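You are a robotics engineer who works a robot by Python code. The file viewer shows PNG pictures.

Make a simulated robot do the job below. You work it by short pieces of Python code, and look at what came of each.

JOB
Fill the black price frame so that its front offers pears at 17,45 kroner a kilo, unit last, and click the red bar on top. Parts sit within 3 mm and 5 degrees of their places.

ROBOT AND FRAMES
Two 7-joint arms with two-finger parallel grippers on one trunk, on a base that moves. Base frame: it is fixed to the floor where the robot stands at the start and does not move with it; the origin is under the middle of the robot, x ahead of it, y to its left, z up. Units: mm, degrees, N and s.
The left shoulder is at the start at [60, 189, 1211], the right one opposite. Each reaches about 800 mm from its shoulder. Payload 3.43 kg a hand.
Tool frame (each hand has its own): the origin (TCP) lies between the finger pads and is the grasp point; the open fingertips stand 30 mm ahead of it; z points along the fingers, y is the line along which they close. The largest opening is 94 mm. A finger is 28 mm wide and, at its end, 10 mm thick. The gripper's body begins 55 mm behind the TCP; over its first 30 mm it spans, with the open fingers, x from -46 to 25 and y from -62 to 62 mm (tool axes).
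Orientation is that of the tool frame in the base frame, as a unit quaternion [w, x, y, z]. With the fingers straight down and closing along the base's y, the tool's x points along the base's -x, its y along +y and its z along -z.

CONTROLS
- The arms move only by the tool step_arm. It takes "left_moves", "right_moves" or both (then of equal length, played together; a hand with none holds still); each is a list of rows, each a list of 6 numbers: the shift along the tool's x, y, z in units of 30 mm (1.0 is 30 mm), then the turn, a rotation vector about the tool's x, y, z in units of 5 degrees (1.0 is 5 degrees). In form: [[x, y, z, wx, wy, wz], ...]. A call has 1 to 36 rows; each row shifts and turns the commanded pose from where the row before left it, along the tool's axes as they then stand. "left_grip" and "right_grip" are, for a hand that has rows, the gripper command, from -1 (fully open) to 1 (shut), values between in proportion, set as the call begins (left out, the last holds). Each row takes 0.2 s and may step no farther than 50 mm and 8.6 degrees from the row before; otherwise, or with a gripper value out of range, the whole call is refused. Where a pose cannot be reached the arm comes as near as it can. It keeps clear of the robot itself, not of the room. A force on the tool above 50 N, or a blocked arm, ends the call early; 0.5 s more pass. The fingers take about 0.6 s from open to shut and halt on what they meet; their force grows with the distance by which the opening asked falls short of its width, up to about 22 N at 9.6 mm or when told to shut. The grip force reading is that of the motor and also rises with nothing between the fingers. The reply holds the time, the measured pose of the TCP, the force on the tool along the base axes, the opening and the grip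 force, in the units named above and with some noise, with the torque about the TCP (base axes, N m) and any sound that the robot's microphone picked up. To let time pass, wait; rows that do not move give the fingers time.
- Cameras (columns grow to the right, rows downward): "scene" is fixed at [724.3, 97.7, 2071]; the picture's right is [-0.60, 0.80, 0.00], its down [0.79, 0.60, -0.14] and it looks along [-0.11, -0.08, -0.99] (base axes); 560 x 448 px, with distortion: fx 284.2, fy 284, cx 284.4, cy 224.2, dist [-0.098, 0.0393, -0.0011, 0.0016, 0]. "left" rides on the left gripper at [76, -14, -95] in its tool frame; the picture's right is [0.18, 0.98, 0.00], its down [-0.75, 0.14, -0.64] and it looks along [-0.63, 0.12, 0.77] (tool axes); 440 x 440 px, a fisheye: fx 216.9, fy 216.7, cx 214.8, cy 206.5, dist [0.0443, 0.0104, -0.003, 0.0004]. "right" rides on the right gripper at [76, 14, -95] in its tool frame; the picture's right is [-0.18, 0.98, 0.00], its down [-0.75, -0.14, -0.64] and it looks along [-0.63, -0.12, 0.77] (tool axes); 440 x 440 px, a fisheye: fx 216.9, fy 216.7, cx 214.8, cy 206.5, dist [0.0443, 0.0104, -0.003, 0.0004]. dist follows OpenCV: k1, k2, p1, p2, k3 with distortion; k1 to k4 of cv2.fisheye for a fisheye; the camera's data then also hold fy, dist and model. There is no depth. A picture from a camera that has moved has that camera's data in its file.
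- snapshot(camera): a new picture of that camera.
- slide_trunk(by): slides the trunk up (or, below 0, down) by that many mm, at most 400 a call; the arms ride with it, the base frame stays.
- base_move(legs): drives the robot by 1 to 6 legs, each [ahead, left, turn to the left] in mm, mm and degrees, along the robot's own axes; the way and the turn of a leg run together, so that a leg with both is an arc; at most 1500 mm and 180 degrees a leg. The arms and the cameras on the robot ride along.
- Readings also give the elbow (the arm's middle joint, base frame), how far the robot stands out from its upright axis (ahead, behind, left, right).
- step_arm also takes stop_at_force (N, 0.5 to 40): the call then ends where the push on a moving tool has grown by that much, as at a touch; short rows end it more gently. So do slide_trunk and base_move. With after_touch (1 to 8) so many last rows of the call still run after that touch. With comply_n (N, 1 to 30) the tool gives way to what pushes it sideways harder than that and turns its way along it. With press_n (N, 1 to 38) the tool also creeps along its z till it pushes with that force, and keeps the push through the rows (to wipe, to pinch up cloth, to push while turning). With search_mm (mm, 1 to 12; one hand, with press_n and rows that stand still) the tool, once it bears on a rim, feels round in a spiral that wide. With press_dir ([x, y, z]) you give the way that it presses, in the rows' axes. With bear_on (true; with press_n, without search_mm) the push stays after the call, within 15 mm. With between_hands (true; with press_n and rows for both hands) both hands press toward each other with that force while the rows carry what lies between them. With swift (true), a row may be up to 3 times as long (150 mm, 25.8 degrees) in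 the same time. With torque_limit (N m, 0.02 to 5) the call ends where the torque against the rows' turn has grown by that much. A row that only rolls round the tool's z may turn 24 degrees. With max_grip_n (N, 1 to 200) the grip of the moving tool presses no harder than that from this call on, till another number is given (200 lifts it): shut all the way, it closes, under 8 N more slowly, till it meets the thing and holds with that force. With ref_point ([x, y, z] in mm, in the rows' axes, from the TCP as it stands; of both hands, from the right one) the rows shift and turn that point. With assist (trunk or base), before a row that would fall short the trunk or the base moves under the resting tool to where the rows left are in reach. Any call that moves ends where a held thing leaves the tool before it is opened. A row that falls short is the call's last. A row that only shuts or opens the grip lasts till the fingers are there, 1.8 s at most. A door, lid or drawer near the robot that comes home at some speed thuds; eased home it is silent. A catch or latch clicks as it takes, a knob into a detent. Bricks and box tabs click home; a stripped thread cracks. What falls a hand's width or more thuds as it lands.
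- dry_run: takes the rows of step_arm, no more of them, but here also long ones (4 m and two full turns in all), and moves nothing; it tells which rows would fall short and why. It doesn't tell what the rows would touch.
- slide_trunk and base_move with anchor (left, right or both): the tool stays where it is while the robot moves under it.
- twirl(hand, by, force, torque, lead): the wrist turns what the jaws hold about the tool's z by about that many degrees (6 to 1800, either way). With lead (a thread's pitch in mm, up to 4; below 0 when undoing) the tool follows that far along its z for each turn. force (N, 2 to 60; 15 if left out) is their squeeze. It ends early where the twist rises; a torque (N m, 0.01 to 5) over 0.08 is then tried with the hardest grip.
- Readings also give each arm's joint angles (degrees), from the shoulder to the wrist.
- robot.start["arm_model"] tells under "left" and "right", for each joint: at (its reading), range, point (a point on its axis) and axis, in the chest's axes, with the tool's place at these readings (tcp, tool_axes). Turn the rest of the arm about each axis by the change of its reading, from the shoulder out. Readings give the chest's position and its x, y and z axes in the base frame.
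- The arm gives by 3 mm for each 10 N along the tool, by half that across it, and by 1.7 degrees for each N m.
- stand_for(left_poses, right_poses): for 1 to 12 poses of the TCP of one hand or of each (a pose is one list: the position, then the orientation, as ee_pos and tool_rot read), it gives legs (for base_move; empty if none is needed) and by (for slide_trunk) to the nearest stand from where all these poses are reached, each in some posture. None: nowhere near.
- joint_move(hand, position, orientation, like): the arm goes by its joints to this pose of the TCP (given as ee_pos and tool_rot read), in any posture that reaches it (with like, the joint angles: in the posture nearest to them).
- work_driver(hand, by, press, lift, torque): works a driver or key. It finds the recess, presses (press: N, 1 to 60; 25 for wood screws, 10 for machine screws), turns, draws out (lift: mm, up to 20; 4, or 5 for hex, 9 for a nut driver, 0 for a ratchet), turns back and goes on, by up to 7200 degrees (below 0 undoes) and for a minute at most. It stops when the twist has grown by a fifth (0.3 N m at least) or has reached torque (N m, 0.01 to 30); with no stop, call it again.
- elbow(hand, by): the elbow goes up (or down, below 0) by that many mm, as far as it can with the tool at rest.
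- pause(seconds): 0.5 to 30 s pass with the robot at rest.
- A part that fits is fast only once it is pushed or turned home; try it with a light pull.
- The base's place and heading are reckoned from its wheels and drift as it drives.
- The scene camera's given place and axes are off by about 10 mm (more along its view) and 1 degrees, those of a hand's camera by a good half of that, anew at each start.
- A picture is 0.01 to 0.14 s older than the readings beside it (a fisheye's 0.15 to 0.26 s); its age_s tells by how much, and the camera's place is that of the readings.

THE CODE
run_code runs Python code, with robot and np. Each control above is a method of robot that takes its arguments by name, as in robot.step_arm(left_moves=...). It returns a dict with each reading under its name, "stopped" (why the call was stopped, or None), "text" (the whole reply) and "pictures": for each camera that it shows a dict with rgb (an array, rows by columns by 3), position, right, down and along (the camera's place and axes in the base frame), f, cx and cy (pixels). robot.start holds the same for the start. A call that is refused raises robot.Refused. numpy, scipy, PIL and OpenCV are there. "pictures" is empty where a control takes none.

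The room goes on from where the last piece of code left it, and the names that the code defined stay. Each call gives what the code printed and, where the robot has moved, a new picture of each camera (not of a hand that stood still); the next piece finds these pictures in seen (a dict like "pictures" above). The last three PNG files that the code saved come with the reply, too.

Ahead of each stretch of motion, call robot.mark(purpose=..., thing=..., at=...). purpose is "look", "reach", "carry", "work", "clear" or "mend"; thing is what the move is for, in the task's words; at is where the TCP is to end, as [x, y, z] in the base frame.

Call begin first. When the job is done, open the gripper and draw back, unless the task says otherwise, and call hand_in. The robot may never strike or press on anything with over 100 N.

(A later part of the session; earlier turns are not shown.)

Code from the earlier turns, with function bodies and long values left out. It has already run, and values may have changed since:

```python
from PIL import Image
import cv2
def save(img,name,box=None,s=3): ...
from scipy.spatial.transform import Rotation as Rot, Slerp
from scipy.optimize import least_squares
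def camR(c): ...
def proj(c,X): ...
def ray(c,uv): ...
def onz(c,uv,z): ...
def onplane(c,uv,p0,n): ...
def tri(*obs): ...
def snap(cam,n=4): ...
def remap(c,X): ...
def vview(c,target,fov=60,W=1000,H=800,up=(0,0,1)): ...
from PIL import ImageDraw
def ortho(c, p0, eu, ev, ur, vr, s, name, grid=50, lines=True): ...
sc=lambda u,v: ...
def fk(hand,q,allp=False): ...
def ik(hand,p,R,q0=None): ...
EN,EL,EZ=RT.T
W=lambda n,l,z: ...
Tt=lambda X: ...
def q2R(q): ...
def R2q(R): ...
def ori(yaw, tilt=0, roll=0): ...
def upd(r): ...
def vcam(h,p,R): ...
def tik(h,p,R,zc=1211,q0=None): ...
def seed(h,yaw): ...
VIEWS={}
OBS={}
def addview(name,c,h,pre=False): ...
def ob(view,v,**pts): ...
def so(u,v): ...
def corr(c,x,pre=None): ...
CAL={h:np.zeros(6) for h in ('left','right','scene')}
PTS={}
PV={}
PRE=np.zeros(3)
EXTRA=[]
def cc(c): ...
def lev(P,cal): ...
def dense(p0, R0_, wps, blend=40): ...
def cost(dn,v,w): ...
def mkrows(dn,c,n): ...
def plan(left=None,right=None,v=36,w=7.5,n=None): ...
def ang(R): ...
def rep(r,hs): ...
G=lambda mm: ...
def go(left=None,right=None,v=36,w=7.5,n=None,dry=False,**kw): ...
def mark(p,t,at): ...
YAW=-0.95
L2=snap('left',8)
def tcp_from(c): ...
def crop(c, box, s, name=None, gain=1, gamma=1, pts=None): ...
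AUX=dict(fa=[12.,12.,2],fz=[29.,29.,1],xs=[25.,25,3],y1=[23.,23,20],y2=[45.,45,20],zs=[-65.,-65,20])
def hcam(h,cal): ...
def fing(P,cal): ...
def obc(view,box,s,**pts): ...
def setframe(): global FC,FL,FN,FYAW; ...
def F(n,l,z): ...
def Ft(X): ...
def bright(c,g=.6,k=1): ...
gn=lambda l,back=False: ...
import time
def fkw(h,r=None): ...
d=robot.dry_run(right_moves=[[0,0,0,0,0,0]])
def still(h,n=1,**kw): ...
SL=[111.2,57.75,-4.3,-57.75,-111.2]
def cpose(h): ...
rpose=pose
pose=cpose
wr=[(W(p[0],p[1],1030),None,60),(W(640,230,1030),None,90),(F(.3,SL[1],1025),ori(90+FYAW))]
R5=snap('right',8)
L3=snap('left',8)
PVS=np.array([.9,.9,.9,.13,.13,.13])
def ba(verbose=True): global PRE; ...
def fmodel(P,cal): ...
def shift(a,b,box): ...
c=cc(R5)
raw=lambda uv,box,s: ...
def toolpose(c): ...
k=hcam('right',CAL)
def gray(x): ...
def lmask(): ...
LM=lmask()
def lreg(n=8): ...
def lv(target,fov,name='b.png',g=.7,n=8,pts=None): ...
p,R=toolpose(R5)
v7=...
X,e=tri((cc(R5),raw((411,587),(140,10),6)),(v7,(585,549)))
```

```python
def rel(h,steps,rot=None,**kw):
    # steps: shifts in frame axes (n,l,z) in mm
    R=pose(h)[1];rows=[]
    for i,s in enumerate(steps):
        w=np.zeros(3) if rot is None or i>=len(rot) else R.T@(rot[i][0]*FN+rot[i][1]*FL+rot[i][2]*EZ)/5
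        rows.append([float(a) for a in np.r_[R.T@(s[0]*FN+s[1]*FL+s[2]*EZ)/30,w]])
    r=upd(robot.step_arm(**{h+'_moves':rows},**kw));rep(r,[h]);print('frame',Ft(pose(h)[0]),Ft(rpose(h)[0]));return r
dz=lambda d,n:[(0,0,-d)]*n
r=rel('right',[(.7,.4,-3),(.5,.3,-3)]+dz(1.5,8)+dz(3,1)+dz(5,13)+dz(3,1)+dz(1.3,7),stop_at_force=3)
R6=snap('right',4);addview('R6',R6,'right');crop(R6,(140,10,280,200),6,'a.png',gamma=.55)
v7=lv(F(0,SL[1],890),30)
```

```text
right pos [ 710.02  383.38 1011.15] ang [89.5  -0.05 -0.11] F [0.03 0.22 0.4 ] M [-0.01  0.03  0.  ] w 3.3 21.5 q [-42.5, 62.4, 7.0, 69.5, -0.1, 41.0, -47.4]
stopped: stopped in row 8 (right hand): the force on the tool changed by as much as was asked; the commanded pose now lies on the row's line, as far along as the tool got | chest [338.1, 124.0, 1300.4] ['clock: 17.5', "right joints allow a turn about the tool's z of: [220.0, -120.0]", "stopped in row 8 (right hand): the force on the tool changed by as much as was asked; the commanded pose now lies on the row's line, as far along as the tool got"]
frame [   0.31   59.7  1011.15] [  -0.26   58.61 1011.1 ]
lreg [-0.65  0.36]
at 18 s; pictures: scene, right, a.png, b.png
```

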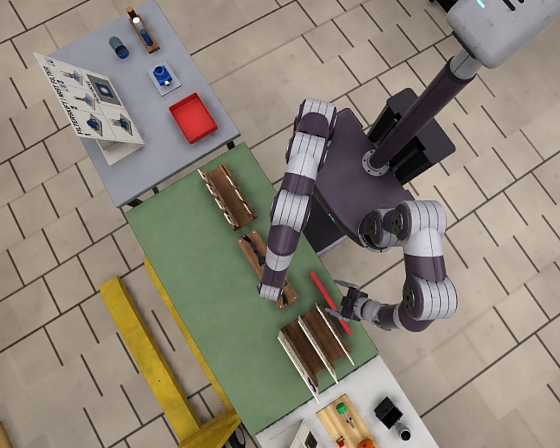

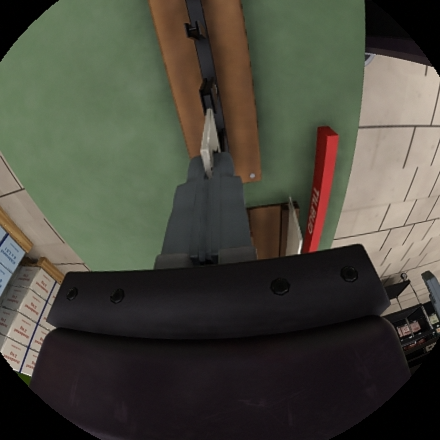

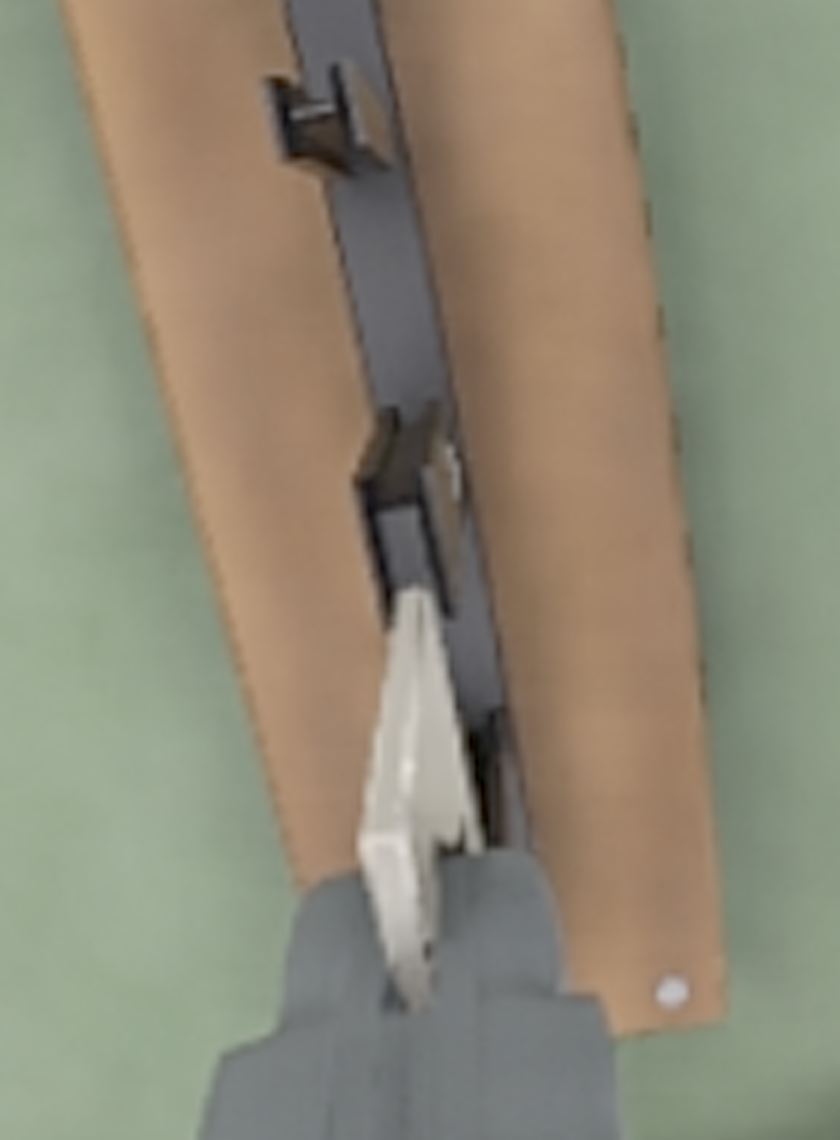

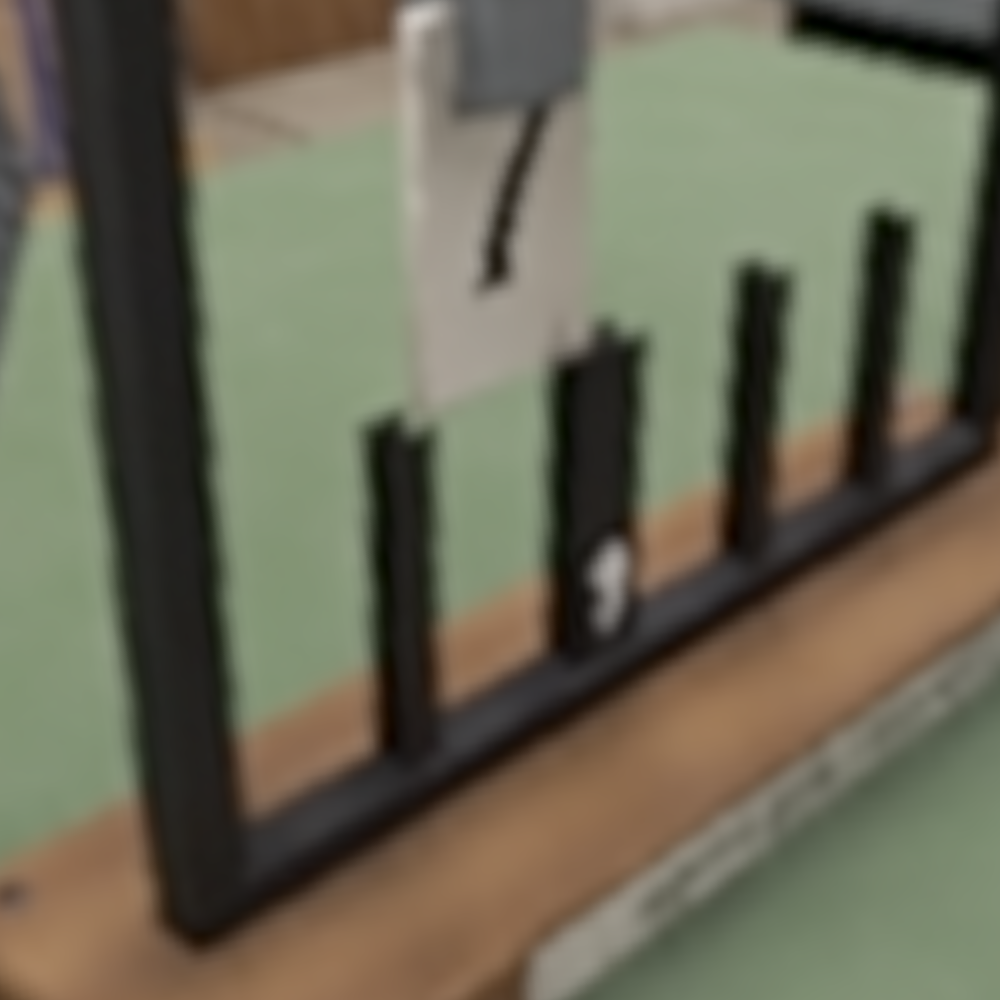

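```python
obc('R6',(140,10),6,d3=(312,111),sFL=(672,992))
def fitview(name):
    c=VIEWS[name];ks=[k for v,k in OBS if v==name and k in PTS];X=np.array([PTS[k] for k in ks]);U=np.array([OBS[(name,k)] for k in ks]);c0=corr(c,CAL[c['h']])
    r=least_squares(lambda x:np.r_[(proj(corr(c0,x),X)-U).ravel()/.25,x/PVS],np.zeros(6));PV[name]=r.x
    p,R=toolpose(c);print(name,'pv',r.x,'res',r.fun[:-6]*.25,'tool',Ft(p),ang(R));return p,R
fitview('R6')
a=ortho(bright(cc(R6),.55),F(0,0,PTS['d2'][2]),-FL,FN,(-50,40),(-12,12),14,'a.png',2,False);
b=ortho(bright(cc(R5),.55),F(0,0,PTS['d2'][2]),-FL,FN,(-50,40),(-12,12),14,'b.png',2,False);
```

```text
R6 pv [ 0.45 -1.28 -0.06  0.14 -0.03  0.02] res [ 0.06 -0.01 -0.08 -0.13] tool [  -0.29   58.57 1010.19] [89.46 -0.19 -0.09]
at 18 s; pictures: a.png, b.png
```

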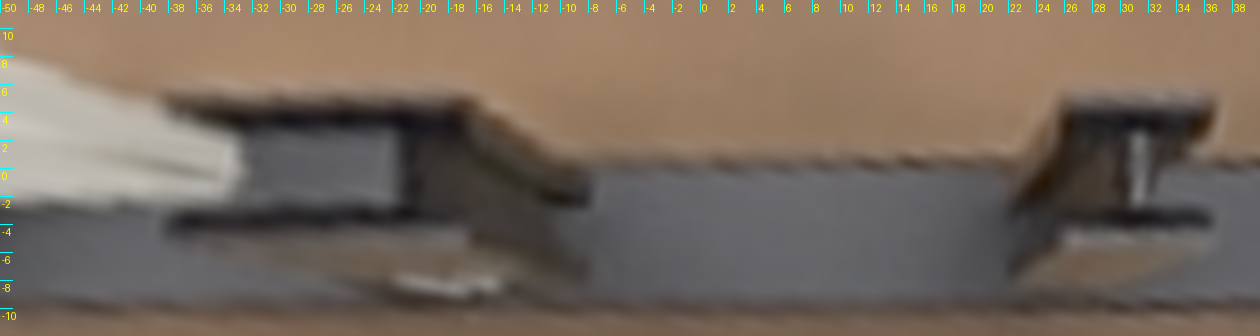

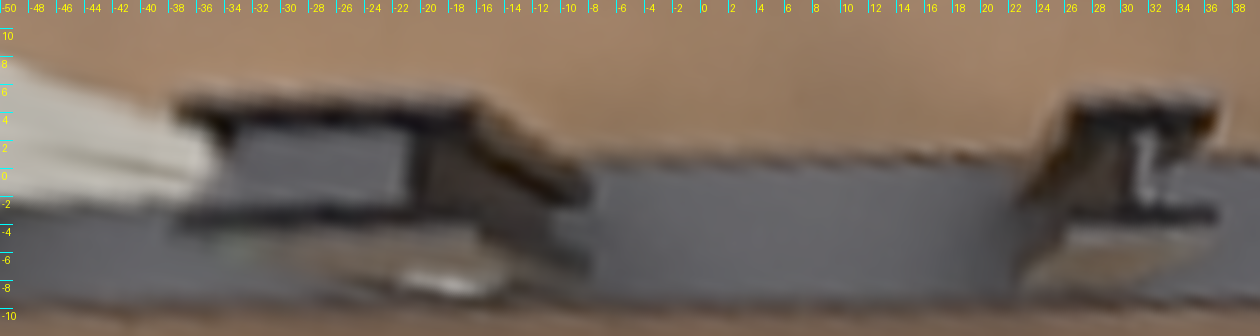

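```python
r=rel('right',[(.2,1.8,.3),(0,0,-.3)]+dz(1.3,5)+dz(3,1)+dz(5,13)+dz(3,1)+dz(1.3,7),stop_at_force=3.5)
R7=snap('right',4);addview('R7',R7,'right');crop(R7,(140,10,280,200),6,'a.png',gamma=.55)
v7=lv(F(0,SL[1],890),30)
```

```text
right pos [708.88 383.79 990.49] ang [89.42  0.39  0.14] F [-0.28  1.07  0.  ] M [0.09 0.02 0.03] w 3.3 22.2 q [-42.3, 65.3, 7.3, 67.4, 0.6, 39.7, -48.0]
stopped: stopped in row 12 (right hand): the force on the tool changed by as much as was asked; the commanded pose now lies on the row's line, as far along as the tool got | chest [338.0, 124.2, 1300.4] ['clock: 20.5', "right joints allow a turn about the tool's z of: [220.0, -120.0]", "stopped in row 12 (right hand): the force on the tool changed by as much as was asked; the commanded pose now lies on the row's line, as far along as the tool got"]
frame [ -0.84  60.09 990.49] [  1.46  59.7  990.5 ]
lreg [-0.64  0.3 ]
at 20 s; pictures: scene, right, a.png, b.png
```

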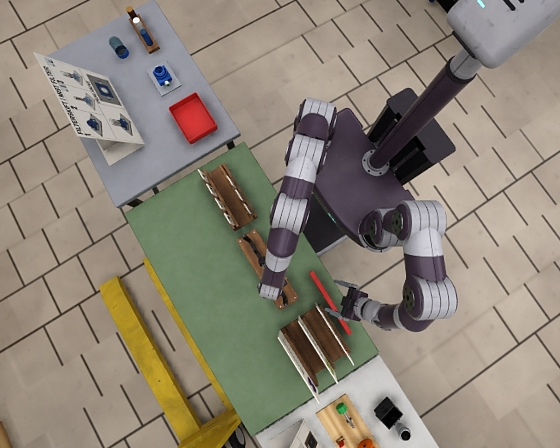

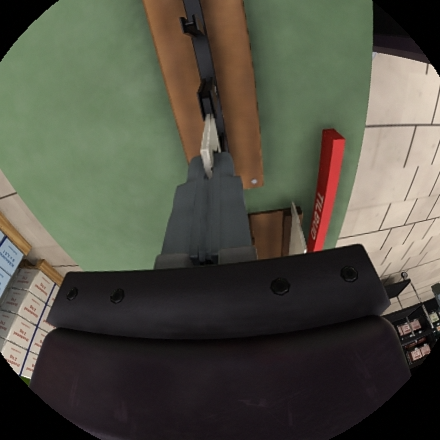

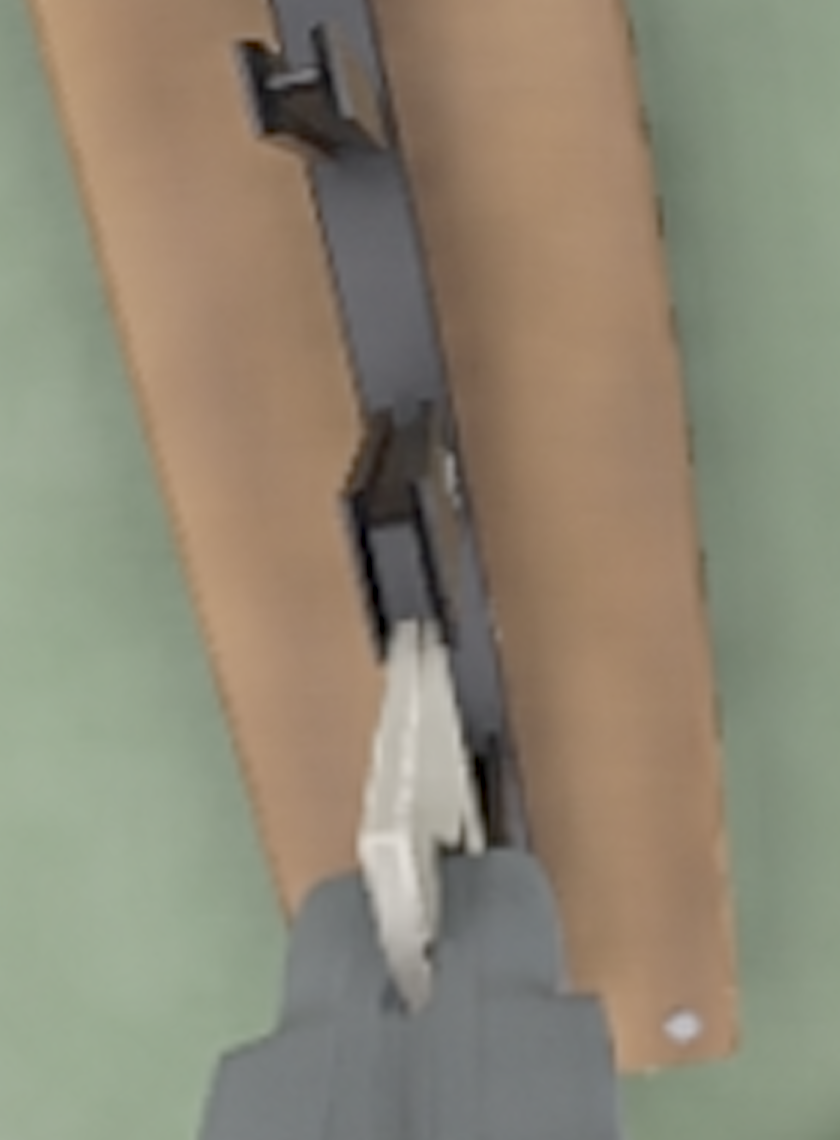

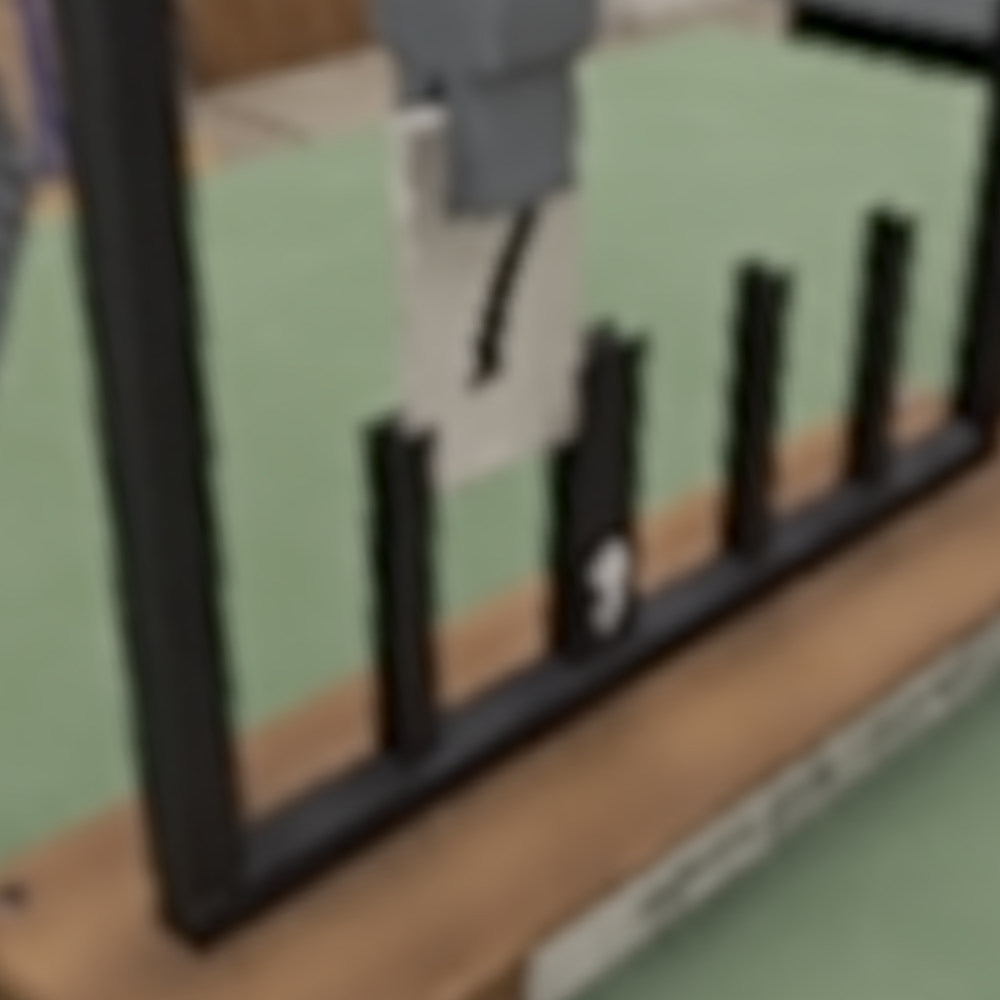

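```python
r=rel('right',[(0,.5,-2),(0,.2,-4)]+dz(5,10)+dz(2.5,1)+dz(1.5,5),stop_at_force=7)
R7=snap('right',4);addview('R7',R7,'right');crop(R7,(140,10,280,200),6,'a.png',gamma=.55)
v7=lv(F(0,SL[1],920),40)
```

```text
right pos [709.97 385.92 930.31] ang [89.31  0.01 -0.03] F [-0.84  0.55  0.8 ] M [ 0.02  0.07 -0.01] w 3.3 21.8 q [-42.6, 74.8, 7.5, 60.2, -0.1, 37.4, -47.1]
stopped: stopped in row 17 (right hand): the force on the tool changed by as much as was asked; the commanded pose now lies on the row's line, as far along as the tool got | chest [337.7, 124.1, 1300.3] ['clock: 24.4', "right joints allow a turn about the tool's z of: [220.0, -120.0]", "stopped in row 17 (right hand): the force on the tool changed by as much as was asked; the commanded pose now lies on the row's line, as far along as the tool got"]
frame [  0.22  62.24 930.31] [  0.8   59.76 930.9 ]
lreg [-0.79  0.34]
at 24 s; pictures: scene, right, a.png, b.png
```

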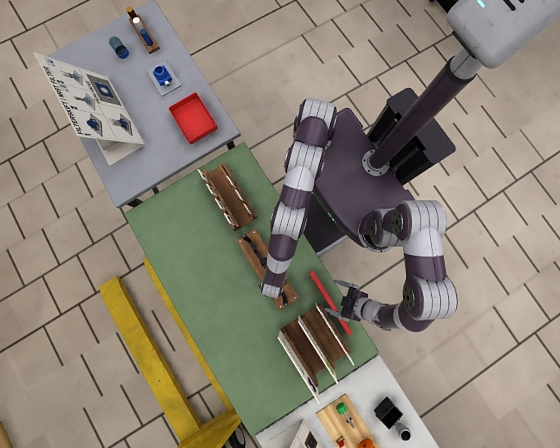

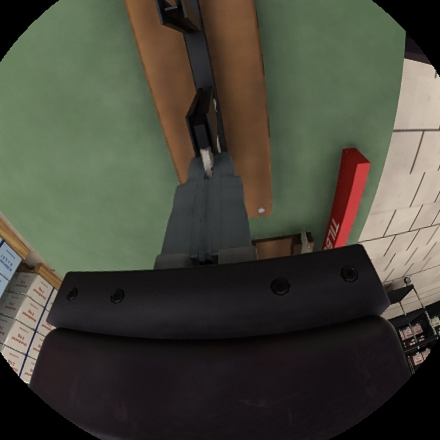

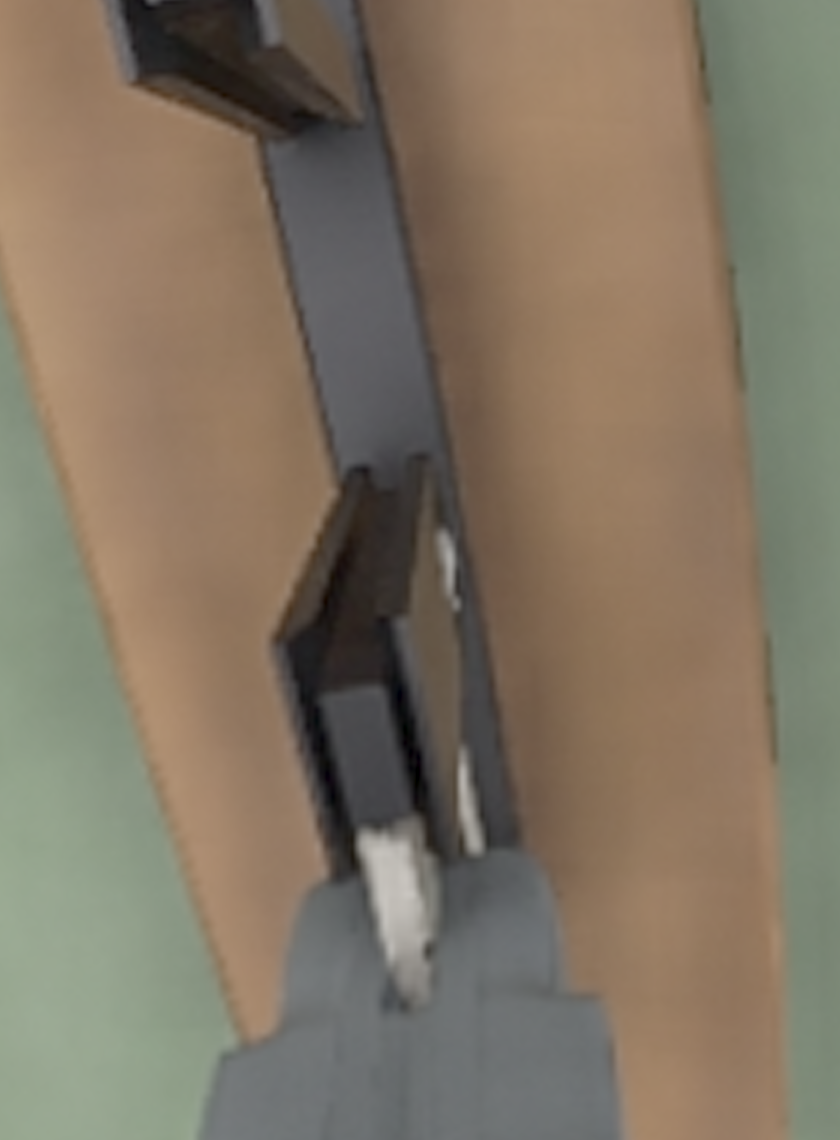

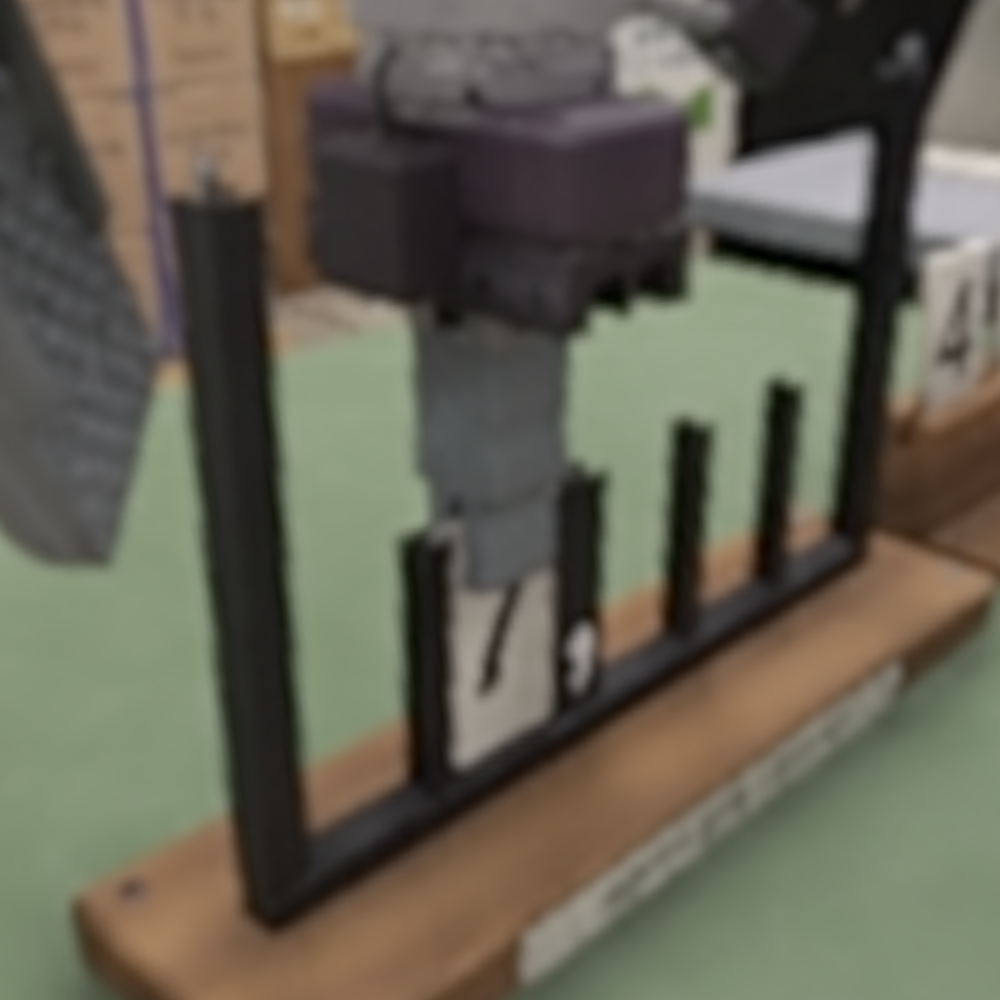

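```python
def pose(h):
    a,A=cpose(h);b,B=rpose(h);return (a+b)/2,Rot.from_matrix([A,B]).mean().as_matrix()
mark('clear','tile 7',F(0,SL[1],1000))
still('right',1,right_grip=G(30))
R_1=ori(90+YAW,23);g1=W(gn(-156,True)+.3,-155.8+4.3,928.3-15.5)-30*R_1[:,2]
mark('reach','tile 1',g1);print(Tt(g1))
p=Tt(pose('right')[0])
wr=[(W(p[0],p[1],1020),pose('right')[1],50),(W(708,260,1090),None,60),(W(715,60,1090),None,80),(g1+[0,0,90],R_1,55),(g1,None)]
go(right=wr,dry=True)
```

```text
right pos [710.62 384.02 930.25] ang [89.41 -0.08 -0.08] F [-0.17 -0.7   0.3 ] M [-0.01 -0.   -0.03] w 30.0 0.1 q [-42.4, 74.8, 7.4, 60.1, -0.1, 37.5, -47.3]
stopped: None | chest [338.1, 124.0, 1300.4] ['clock: 25.7', "right joints allow a turn about the tool's z of: [220.0, -120.0]"]
[ 721.23 -163.22  940.42]
23 every row is in reach
at 26 s; pictures: scene, right
```

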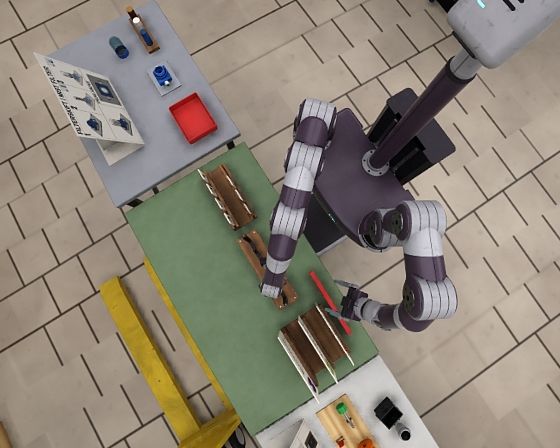

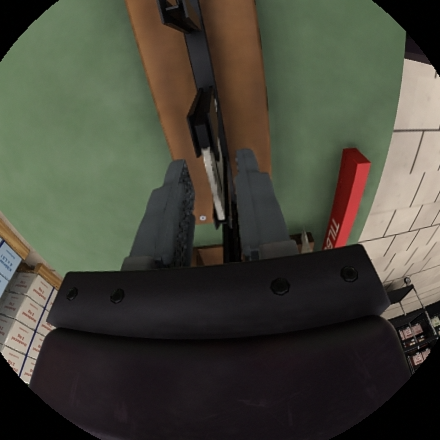

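```python
R8=snap('right',6);addview('R8',R8,'right')
r=go(right=wr,right_grip=G(36),n=25)
R9=snap('right',6);addview('R9',R9,'right');print(Tt(pose('right')[0]))
crop(R8,(150,0,290,240),5,'a.png',gamma=.55,pts=proj(cc(R8),[PTS[k] for k in ('sBL','d1','d2','d3')]));
ks=('t1L','t1R','gF','gB','tsR','tsL','t3R','t2R','t2L','t5R','t5L')
crop(R9,(130,20,400,280),4,'b.png',gamma=.7,pts=proj(cc(R9),[PTS[k] for k in ks]));print({k:((proj(cc(R9),PTS[k])-(130,20))*4).round() for k in ks})
```

```text
right pos [ 718.62 -164.79  939.07] ang [88.95 23.18 -0.07] F [-0.84 -0.62 -0.2 ] M [ 0.01 -0.04  0.02] w 35.8 0.0 q [36.4, 67.2, 18.9, 62.0, 25.1, 48.8, -145.3]
stopped: None | chest [337.0, 123.5, 1300.7] ['clock: 31.7', "right joints allow a turn about the tool's z of: [310.0, -30.0]"]
[ 718.62 -164.79  939.07]
{'t1L': array([309., 769.]), 't1R': array([235., 609.]), 'gF': array([709.,  59.]), 'gB': array([247., 215.]), 'tsR': array([727., 583.]), 'tsL': array([688., 693.]), 't3R': array([339., 820.]), 't2R': array([674., 734.]), 't2L': array([649., 798.]), 't5R': array([640., 821.]), 't5L': array([624., 864.])}
at 32 s; pictures: scene, right, a.png, b.png
```

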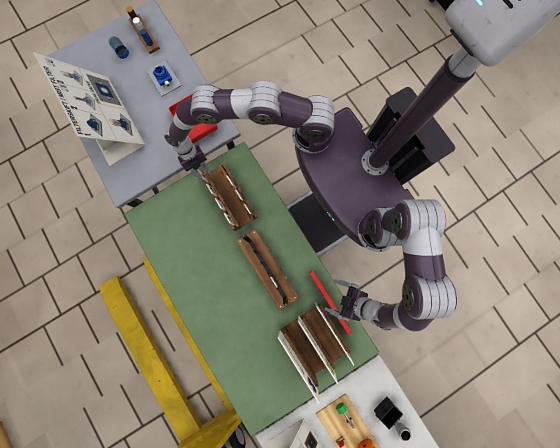

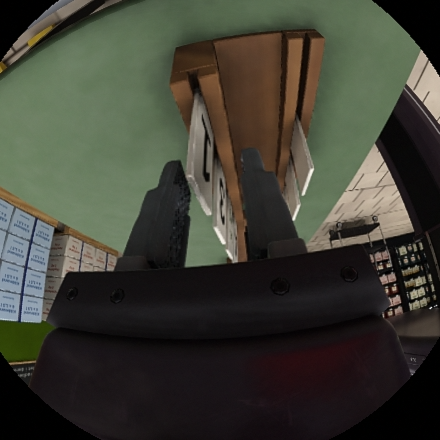

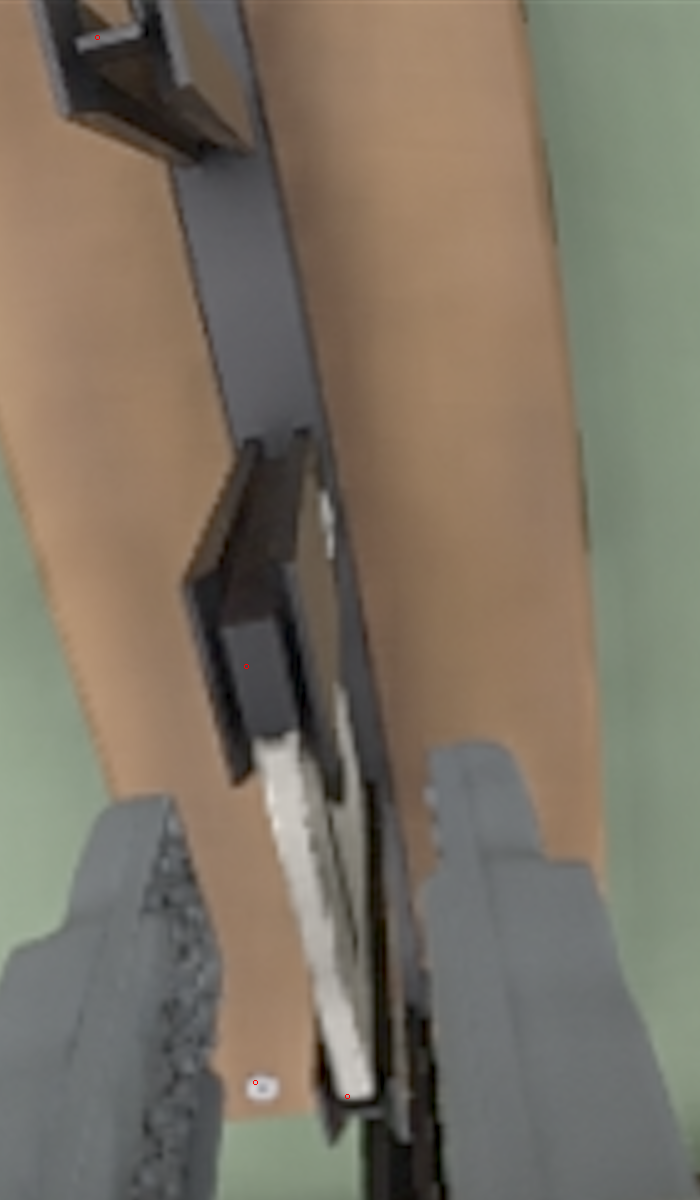

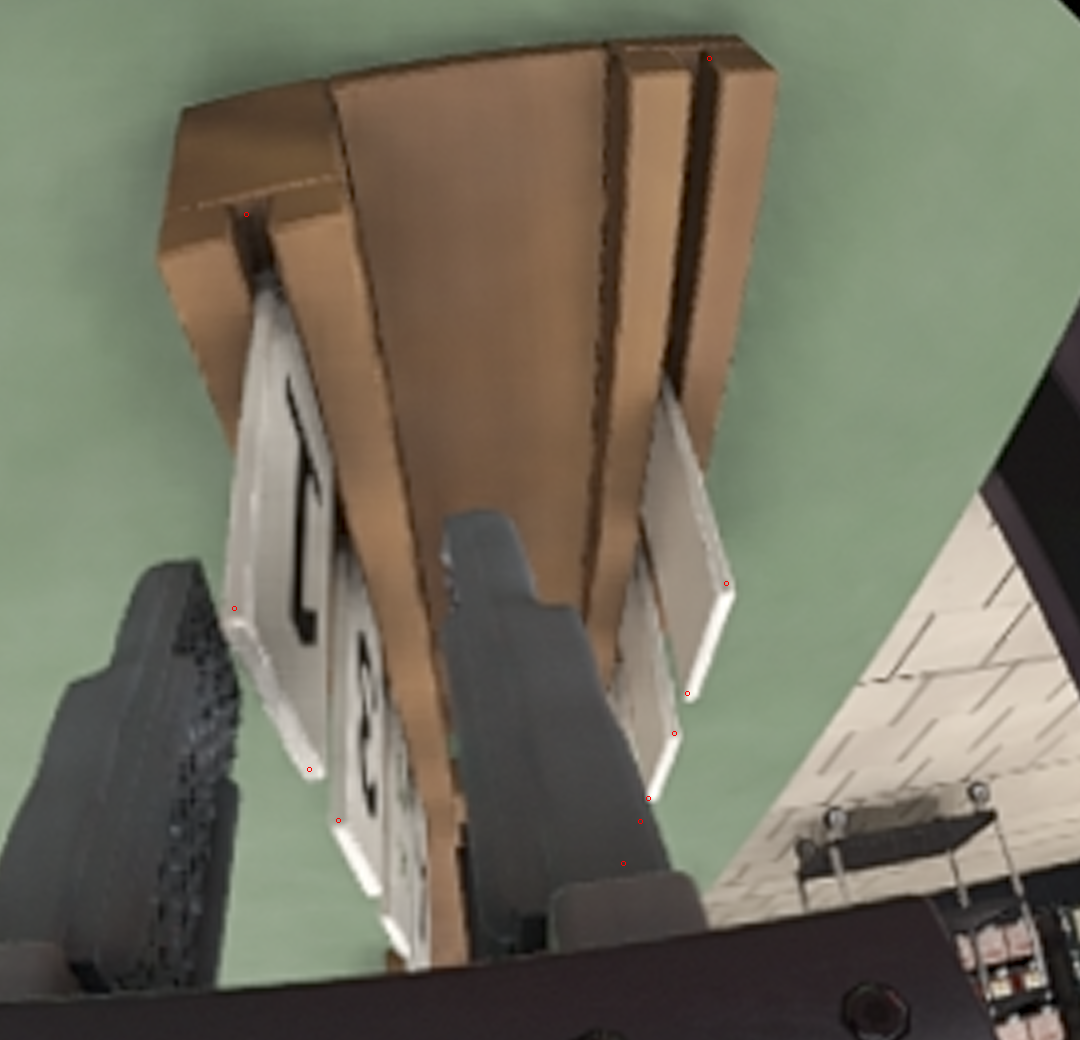

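```python
for v in ('R5','R6'):
    for i in '23':
        if (v,'d'+i) in OBS: OBS[(v,'w'+i)]=OBS.pop((v,'d'+i))
obc('R8',(150,0),5,w3=(110,38),w2=(260,679),w1=(355,1111),sBL=(261,1087))
obc('R6',(140,10),6,w2=(405,549))
obc('R9',(130,20),4,t1R=(235,621),t1L=(314,777),t3R=(340,824),t3L=(376,894),tkR=(386,919),tsR=(729,593),tsL=(691,700),t2R=(677,738),t2L=(652,799),gB=(251,231),gF=(705,70))
for k in [('R0','gB'),('R0','gF'),('R1','gB'),('R1','gF')]: OBS.pop(k,None)
AUX['dw']=[1.,1.,2]
def webs(P,cal):
    o=[(P['w'+i]-P['d'+i]+P['dw']*EZ)/.1 for i in '1234' if 'w'+i in P]
    o+=[(proj(cal[v],P['d'+k[1]]-P['dw']*EZ)-u)/.3 for (v,k),u in OBS.items() if k[0]=='w' and k not in P]
    return np.concatenate(o)
EXTRA.append(webs)
ba(['d','s','g','t1','t4','t5','tk'])
for v in (R5,R6,R8): p,R=toolpose(v);print(Ft(p),ang(R))
p,R=toolpose(R9);print(Tt(p),ang(R),'tip',Tt(p+30*R[:,2]))
```

```text
res L0 t5L [ 0.95 -0.82]
res L0 t2L [ 0.44 -0.82]
res L0 tsL [ 0.2  -0.93]
res L1 d3 [-0.96 -0.4 ]
res L1 d4 [-0.89 -0.08]
res L1 t3L [-0.92  0.13]
res R1 t5R [-0.19 -0.84]
res R1 t2R [ 0.23 -0.81]
res R9 t2L [-0.44  0.84]
lev rms 0.85 max 3.26; fing rms 1.14 max 4.31; fmodel rms 0.98 max 2.76; webs rms 2.73 max 4.98; {'fa': 13.48, 'fz': 28.84, 'xs': 23.71, 'y1': 21.29, 'y2': 38.85, 'zs': -62.69, 'dw': 0.36}
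L [ 8.79  1.3   3.18  0.79 -0.29 -0.63] [0.16 0.65 0.75 0.11 0.09 0.08]
R [ 1.61 -1.5  10.09 -0.72 -0.4  -0.21] [0.24 0.66 0.74 0.11 0.08 0.07]
frame [708.79 323.7    0.  ] -0.8783628894168063
d1 [710.1  408.58 919.03] [  0.01  84.89 919.03] [0.55 0.65 1.03]
d2 [709.09 350.62 919.36] [ -0.11  26.92 919.36] [0.5  0.53 1.04]
d3 [708.55 291.82 917.72] [  0.25 -31.88 917.72] [0.47 0.54 1.08]
d4 [707.48 238.94 918.68] [ -0.01 -84.78 918.68] [0.49 0.61 1.03]
gB [ 720.47 -195.27  862.18] [  19.63 -518.73  862.18] [0.68 0.59 1.16]
gF [ 630.7 -194.   820.9] [ -70.14 -518.84  820.9 ] [0.61 0.63 1.51]
sBL [747.09 488.61 824.98] [ 35.76 165.47 824.98] [0.67 0.68 1.07]
sBR [742.05 157.71 825.04] [  35.8  -165.47  825.04] [0.56 0.62 1.09]
sFL [675.55 489.71 824.98] [-35.78 165.48 824.98] [0.62 0.65 1.06]
sFR [670.47 158.81 824.92] [ -35.79 -165.46  824.92] [0.54 0.59 1.08]
studL [ 711.03  469.15 1026.08] [   0.01  145.46 1026.08] [0.58 0.68 1.02]
studR [ 706.55  178.25 1026.17] [  -0.01 -145.47 1026.17] [0.51 0.63 1.05]
t1L [ 727.76 -131.23  928.33] [  25.95 -454.59  928.33] [0.65 0.59 1.01]
t1R [ 726.47 -180.24  928.54] [  25.4  -503.62  928.54] [0.63 0.55 1.  ]
t4L [730.99  92.06 928.41] [  25.75 -231.28  928.41] [0.71 0.89 1.04]
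t4R [729.94  39.9  928.3 ] [  25.5  -283.45  928.3 ] [0.7  0.87 1.04]
t5L [641.24  92.74 886.5 ] [ -64.   -231.98  886.5 ] [0.68 0.71 1.05]
t5R [640.65  41.01 886.44] [ -63.8  -283.7   886.44] [0.7  0.65 1.04]
tkL [729.32  17.52 928.26] [  25.23 -305.83  928.26] [0.73 0.89 1.04]
tkR [729.11 -33.18 928.34] [  25.79 -356.53  928.34] [0.69 0.82 1.03]
[  -1.32   57.94 1021.2 ] [89.57 -0.17 -0.13]
[  -0.35   58.38 1010.37] [89.47 -0.19 -0.09]
[  0.2   60.21 930.56] [89.41 -0.27 -0.27]
[ 717.62 -166.89  939.21] [88.84 23.03 -0.03] tip [ 717.88 -155.15  911.6 ]
at 32 s; pictures: none, as the robot has not moved
```

```python
_lsq=least_squares
class RR: pass
def least_squares(f,x0,**kw):
    if kw.get('loss')!='soft_l1': return _lsq(f,x0,**kw)
    x=np.array(x0,float)
    for it in range(4):
        r0=f(x);J=np.stack([(f(x+1e-4*e)-r0)/1e-4 for e in np.eye(len(x))],1);dx=0*x;w=np.ones(len(r0))
        for j in range(15):
            dx=np.linalg.lstsq(J*w[:,None],-r0*w,rcond=None)[0];w=(1+((r0+J@dx)/2)**2)**-.25
        x=x+dx
        if np.abs(dx).max()<.05: break
    o=RR();o.x=x;o.jac=J*w[:,None];return o
t=time.time();ba(['d','s','g','t1','t4','t5','tk']);print(time.time()-t)
for v in (R5,R6,R8): p,R=toolpose(v);print(Ft(p),ang(R))
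p,R=toolpose(R9);print(Tt(p),ang(R),'tip',Tt(p+30*R[:,2]))
for k in PV: print(k,PV[k])
```

```text
res L0 t5L [ 0.91 -0.78]
res L0 t2L [ 0.38 -0.82]
res L0 tsL [ 0.13 -0.98]
res L1 t3L [-0.86  0.21]
res R0 t7R [ 0.82 -0.09]
res R1 t5R [-0.17 -0.83]
res R1 t2R [ 0.19 -0.83]
lev rms 0.28 max 0.56; fing rms 1.13 max 4.51; fmodel rms 0.31 max 0.95; webs rms 0.36 max 0.85; {'fa': 13.47, 'fz': 28.31, 'xs': 23.6, 'y1': 21.34, 'y2': 38.95, 'zs': -63.19, 'dw': -1.81}
L [ 8.74  1.64  2.73  0.78 -0.26 -0.65] [0.16 0.64 0.74 0.1  0.08 0.07]
R [ 1.65 -1.14  9.68 -0.73 -0.4  -0.23] [0.22 0.65 0.73 0.1  0.08 0.07]
frame [708.54 324.19   0.  ] -0.83698553834788
d1 [709.91 408.79 919.42] [  0.14  84.62 919.42] [0.51 0.58 0.99]
d2 [708.89 350.97 919.56] [ -0.04  26.79 919.56] [0.46 0.47 0.98]
d3 [708.06 293.02 919.54] [ -0.03 -31.17 919.54] [0.44 0.48 0.99]
d4 [707.3  239.59 919.39] [ -0.01 -84.6  919.39] [0.46 0.55 0.99]
gB [ 720.48 -194.58  862.92] [  19.51 -518.54  862.92] [0.64 0.55 1.11]
gF [ 630.8  -192.92  820.41] [ -70.17 -518.19  820.41] [0.58 0.59 1.31]
sBL [746.7  489.2  825.93] [ 35.75 165.56 825.93] [0.63 0.62 1.03]
sBR [741.88 158.12 825.98] [  35.77 -165.56  825.98] [0.52 0.57 1.05]
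sFL [675.2  490.27 825.93] [-35.76 165.58 825.93] [0.59 0.6  1.02]
sFR [670.35 159.17 825.84] [ -35.78 -165.56  825.84] [0.51 0.55 1.03]
studL [ 710.67  469.69 1026.76] [   0.    145.52 1026.76] [0.55 0.63 1.  ]
studR [ 706.42  178.67 1026.86] [   0.01 -145.53 1026.86] [0.47 0.57 1.02]
t1L [ 727.9  -130.56  928.92] [  26.   -454.42  928.92] [0.62 0.56 0.99]
t1R [ 726.85 -179.42  928.89] [  25.66 -503.29  928.89] [0.59 0.52 0.98]
t4L [731.02  92.39 928.99] [  25.87 -231.44  928.99] [0.68 0.86 1.02]
t4R [730.06  40.25 928.9 ] [  25.66 -283.59  928.9 ] [0.66 0.81 1.01]
t5L [641.21  93.15 887.45] [ -63.95 -231.99  887.45] [0.62 0.62 1.02]
t5R [640.67  41.46 887.39] [ -63.73 -283.69  887.39] [0.64 0.61 1.02]
tkL [729.51  17.88 928.85] [  25.44 -305.96  928.85] [0.71 0.83 1.02]
tkR [729.55 -32.6  929.03] [  26.22 -356.44  929.03] [0.64 0.75 1.  ]
0.5490231513977051
[  -1.16   58.11 1021.61] [89.59 -0.16 -0.13]
[  -0.18   58.41 1010.54] [89.49 -0.13 -0.07]
[  0.59  60.19 930.96] [89.5  -0.16 -0.1 ]
[ 717.7  -166.52  939.43] [88.7  23.1  -0.08] tip [ 718.01 -154.76  911.84]
L0 [ 0.55  0.05 -0.45  0.02 -0.07 -0.06]
L1 [ 0.73 -0.77 -1.9   0.08 -0.01  0.09]
R0 [-0.37  0.41  0.05 -0.12 -0.03  0.12]
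R1 [ 0.83 -0.43  0.04  0.06  0.05 -0.07]
S0 [ 0.03  0.04  0.03  0.    0.01 -0.  ]
L2 [ 0.54  0.52 -0.21 -0.05  0.11  0.  ]
R2 [-0.91  0.03  0.46 -0.12  0.02  0.06]
R3 [-0.34  0.98  0.56 -0.06 -0.01  0.  ]
R5 [-0.47 -1.26 -0.4   0.04  0.03 -0.03]
R6 [ 0.62 -0.93 -0.14  0.09  0.01  0.02]
R8 [-0.9  -0.06  0.16  0.06  0.01 -0.08]
R9 [ 0.17 -0.68 -0.98  0.07 -0.2   0.02]
at 32 s; pictures: none, as the robot has not moved
```

```python
rel('right',[(3.2,3.8,1)])
still('right',1,right_grip=1)
R10=snap('right',6);addview('R10',R10,'right')
ks=('gF','gB','tsR','tsL','t2R','t2L')
crop(R10,(130,20,400,280),4,'b.png',gamma=.7,pts=proj(cc(R10),[PTS[k] for k in ks]));
```

```text
right pos [ 723.2  -159.83  939.42] ang [89.06 23.08 -0.08] F [-0.4  -0.36 -0.7 ] M [-0.04 -0.03 -0.03] w 35.8 0.1 q [35.6, 67.1, 18.8, 61.9, 25.3, 48.8, -144.7]
stopped: None | chest [337.3, 123.7, 1300.7] ['clock: 32.3', "right joints allow a turn about the tool's z of: [310.0, -30.0]"]
frame [  21.73 -483.75  939.42] [  22.1  -484.21  939.5 ]
right pos [ 722.97 -160.12  939.72] ang [89.06 23.08 -0.05] F [-0.23 -0.83  0.8 ] M [-0.02 -0.06  0.02] w 3.0 21.7 q [35.6, 67.1, 18.8, 61.9, 25.3, 48.9, -144.6]
stopped: None | chest [337.1, 123.6, 1300.7] ['clock: 32.9', "right joints allow a turn about the tool's z of: [310.0, -30.0]"]
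at 33 s; pictures: scene, right, b.png
```

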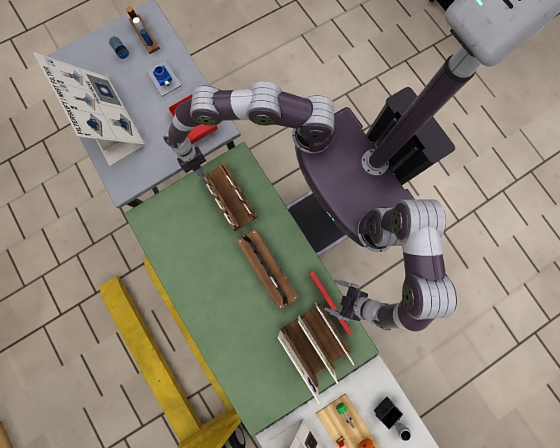

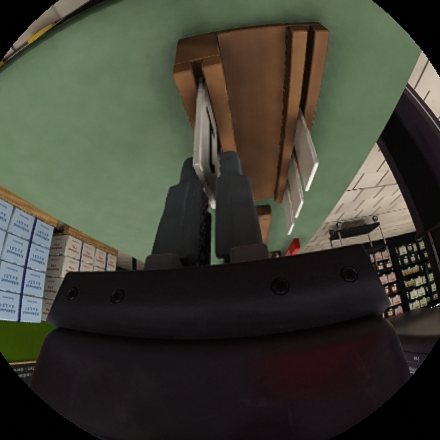

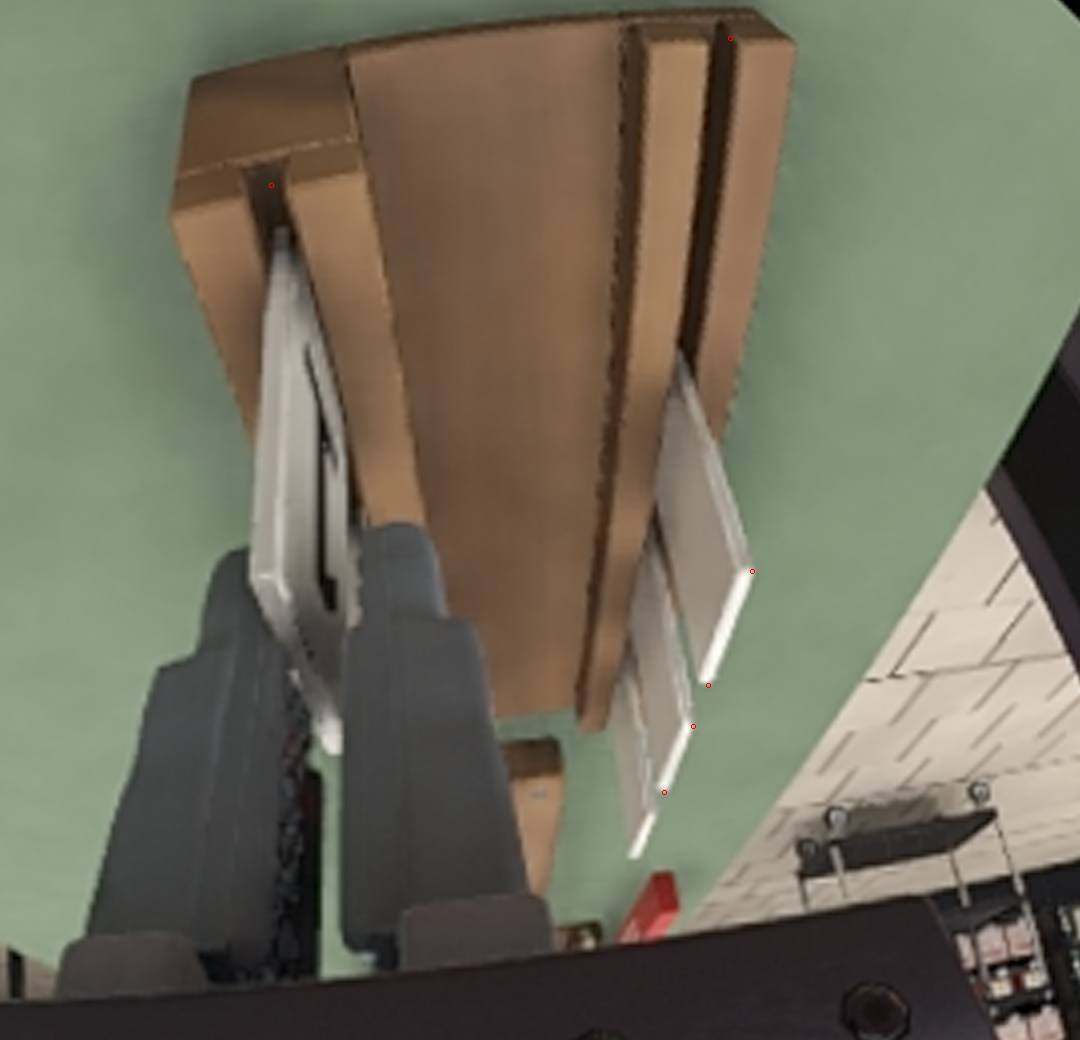

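```python
obc('R10',(130,20),4,tsR=(747,570),tsL=(706,682),t2R=(689,724),t2L=(661,789),t5L=(634,856),gB=(268,189),gF=(723,39),sFR=(538,793))
def go(left=None,right=None,v=36,w=7.5,n=None,dry=False,settle=1,**kw):
    a=plan(left,right,v,w,n)
    for k in a: a[k]=a[k]+[[0.]*6]*settle
    d=robot.dry_run(**a)
    if dry or not d.get('every row is in reach'): print('DRY',len(list(a.values())[0]),d['text']);return
    r=upd(robot.step_arm(**a,**kw));rep(r,[k[:-6] for k in a])
    for k in a: print('frame',Ft(cpose(k[:-6])[0]),Ft(rpose(k[:-6])[0]))
    return r
mark('carry','tile 1',F(0,105,930))
p=Tt(pose('right')[0])
wr=[(W(p[0],p[1],1050),None,55),(W(645,190,1040),None,100),(F(0,91,1023),ori(90+FYAW,23.08))]
print(repr(d.get('every row is in reach')))
r=go(right=wr,n=22)
```

```text
''
DRY 23 every row is in reach
at 33 s; pictures: scene
```

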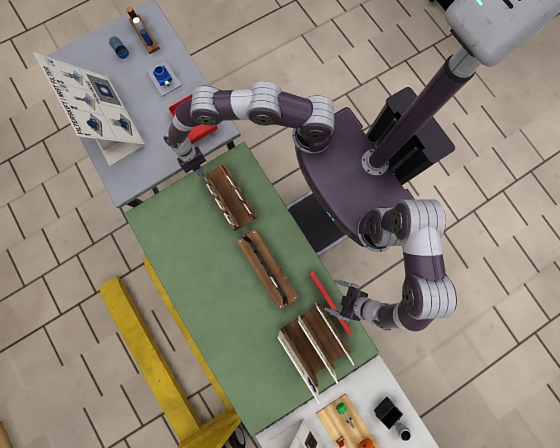

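```python
def go(left=None,right=None,v=36,w=7.5,n=None,dry=False,settle=1,**kw):
    a=plan(left,right,v,w,n)
    for k in a: a[k]=a[k]+[[0.]*6]*settle
    d=robot.dry_run(**a)
    if dry or 'every row is in reach' not in d['text']: print('DRY',len(list(a.values())[0]),d['text']);return
    r=upd(robot.step_arm(**a,**kw));rep(r,[k[:-6] for k in a])
    for k in a: print('frame',Ft(cpose(k[:-6])[0]),Ft(rpose(k[:-6])[0]))
    return r
r=go(right=wr,n=22)
R11=snap('right',8);addview('R11',R11,'right')
ks=('sFL','sBL','w1','w2','w3')
wp=lambda k: PTS[k] if k in PTS else PTS['d'+k[1]]-AUX['dw'][0]*EZ
crop(R11,(150,0,280,190),6,'a.png',gamma=.55,pts=proj(cc(R11),[wp(k) for k in ks]))
v7=lv(F(0,100,960),32)
```

```text
right pos [ 711.83  414.42 1022.79] ang [89.05 23.12 -0.01] F [-0.04  0.41  0.2 ] M [-0.02 -0.03 -0.02] w 3.0 22.2 q [-38.0, 54.6, 15.9, 74.2, 42.9, 26.9, -88.7]
stopped: None | chest [337.8, 125.1, 1301.1] ['clock: 38.5', "right joints allow a turn about the tool's z of: [260.0, -90.0]"]
frame [   0.94   91.13 1023.58] [   3.     89.42 1022.  ]
lreg [-0.69  0.28]
at 38 s; pictures: scene, right, a.png, b.png
```

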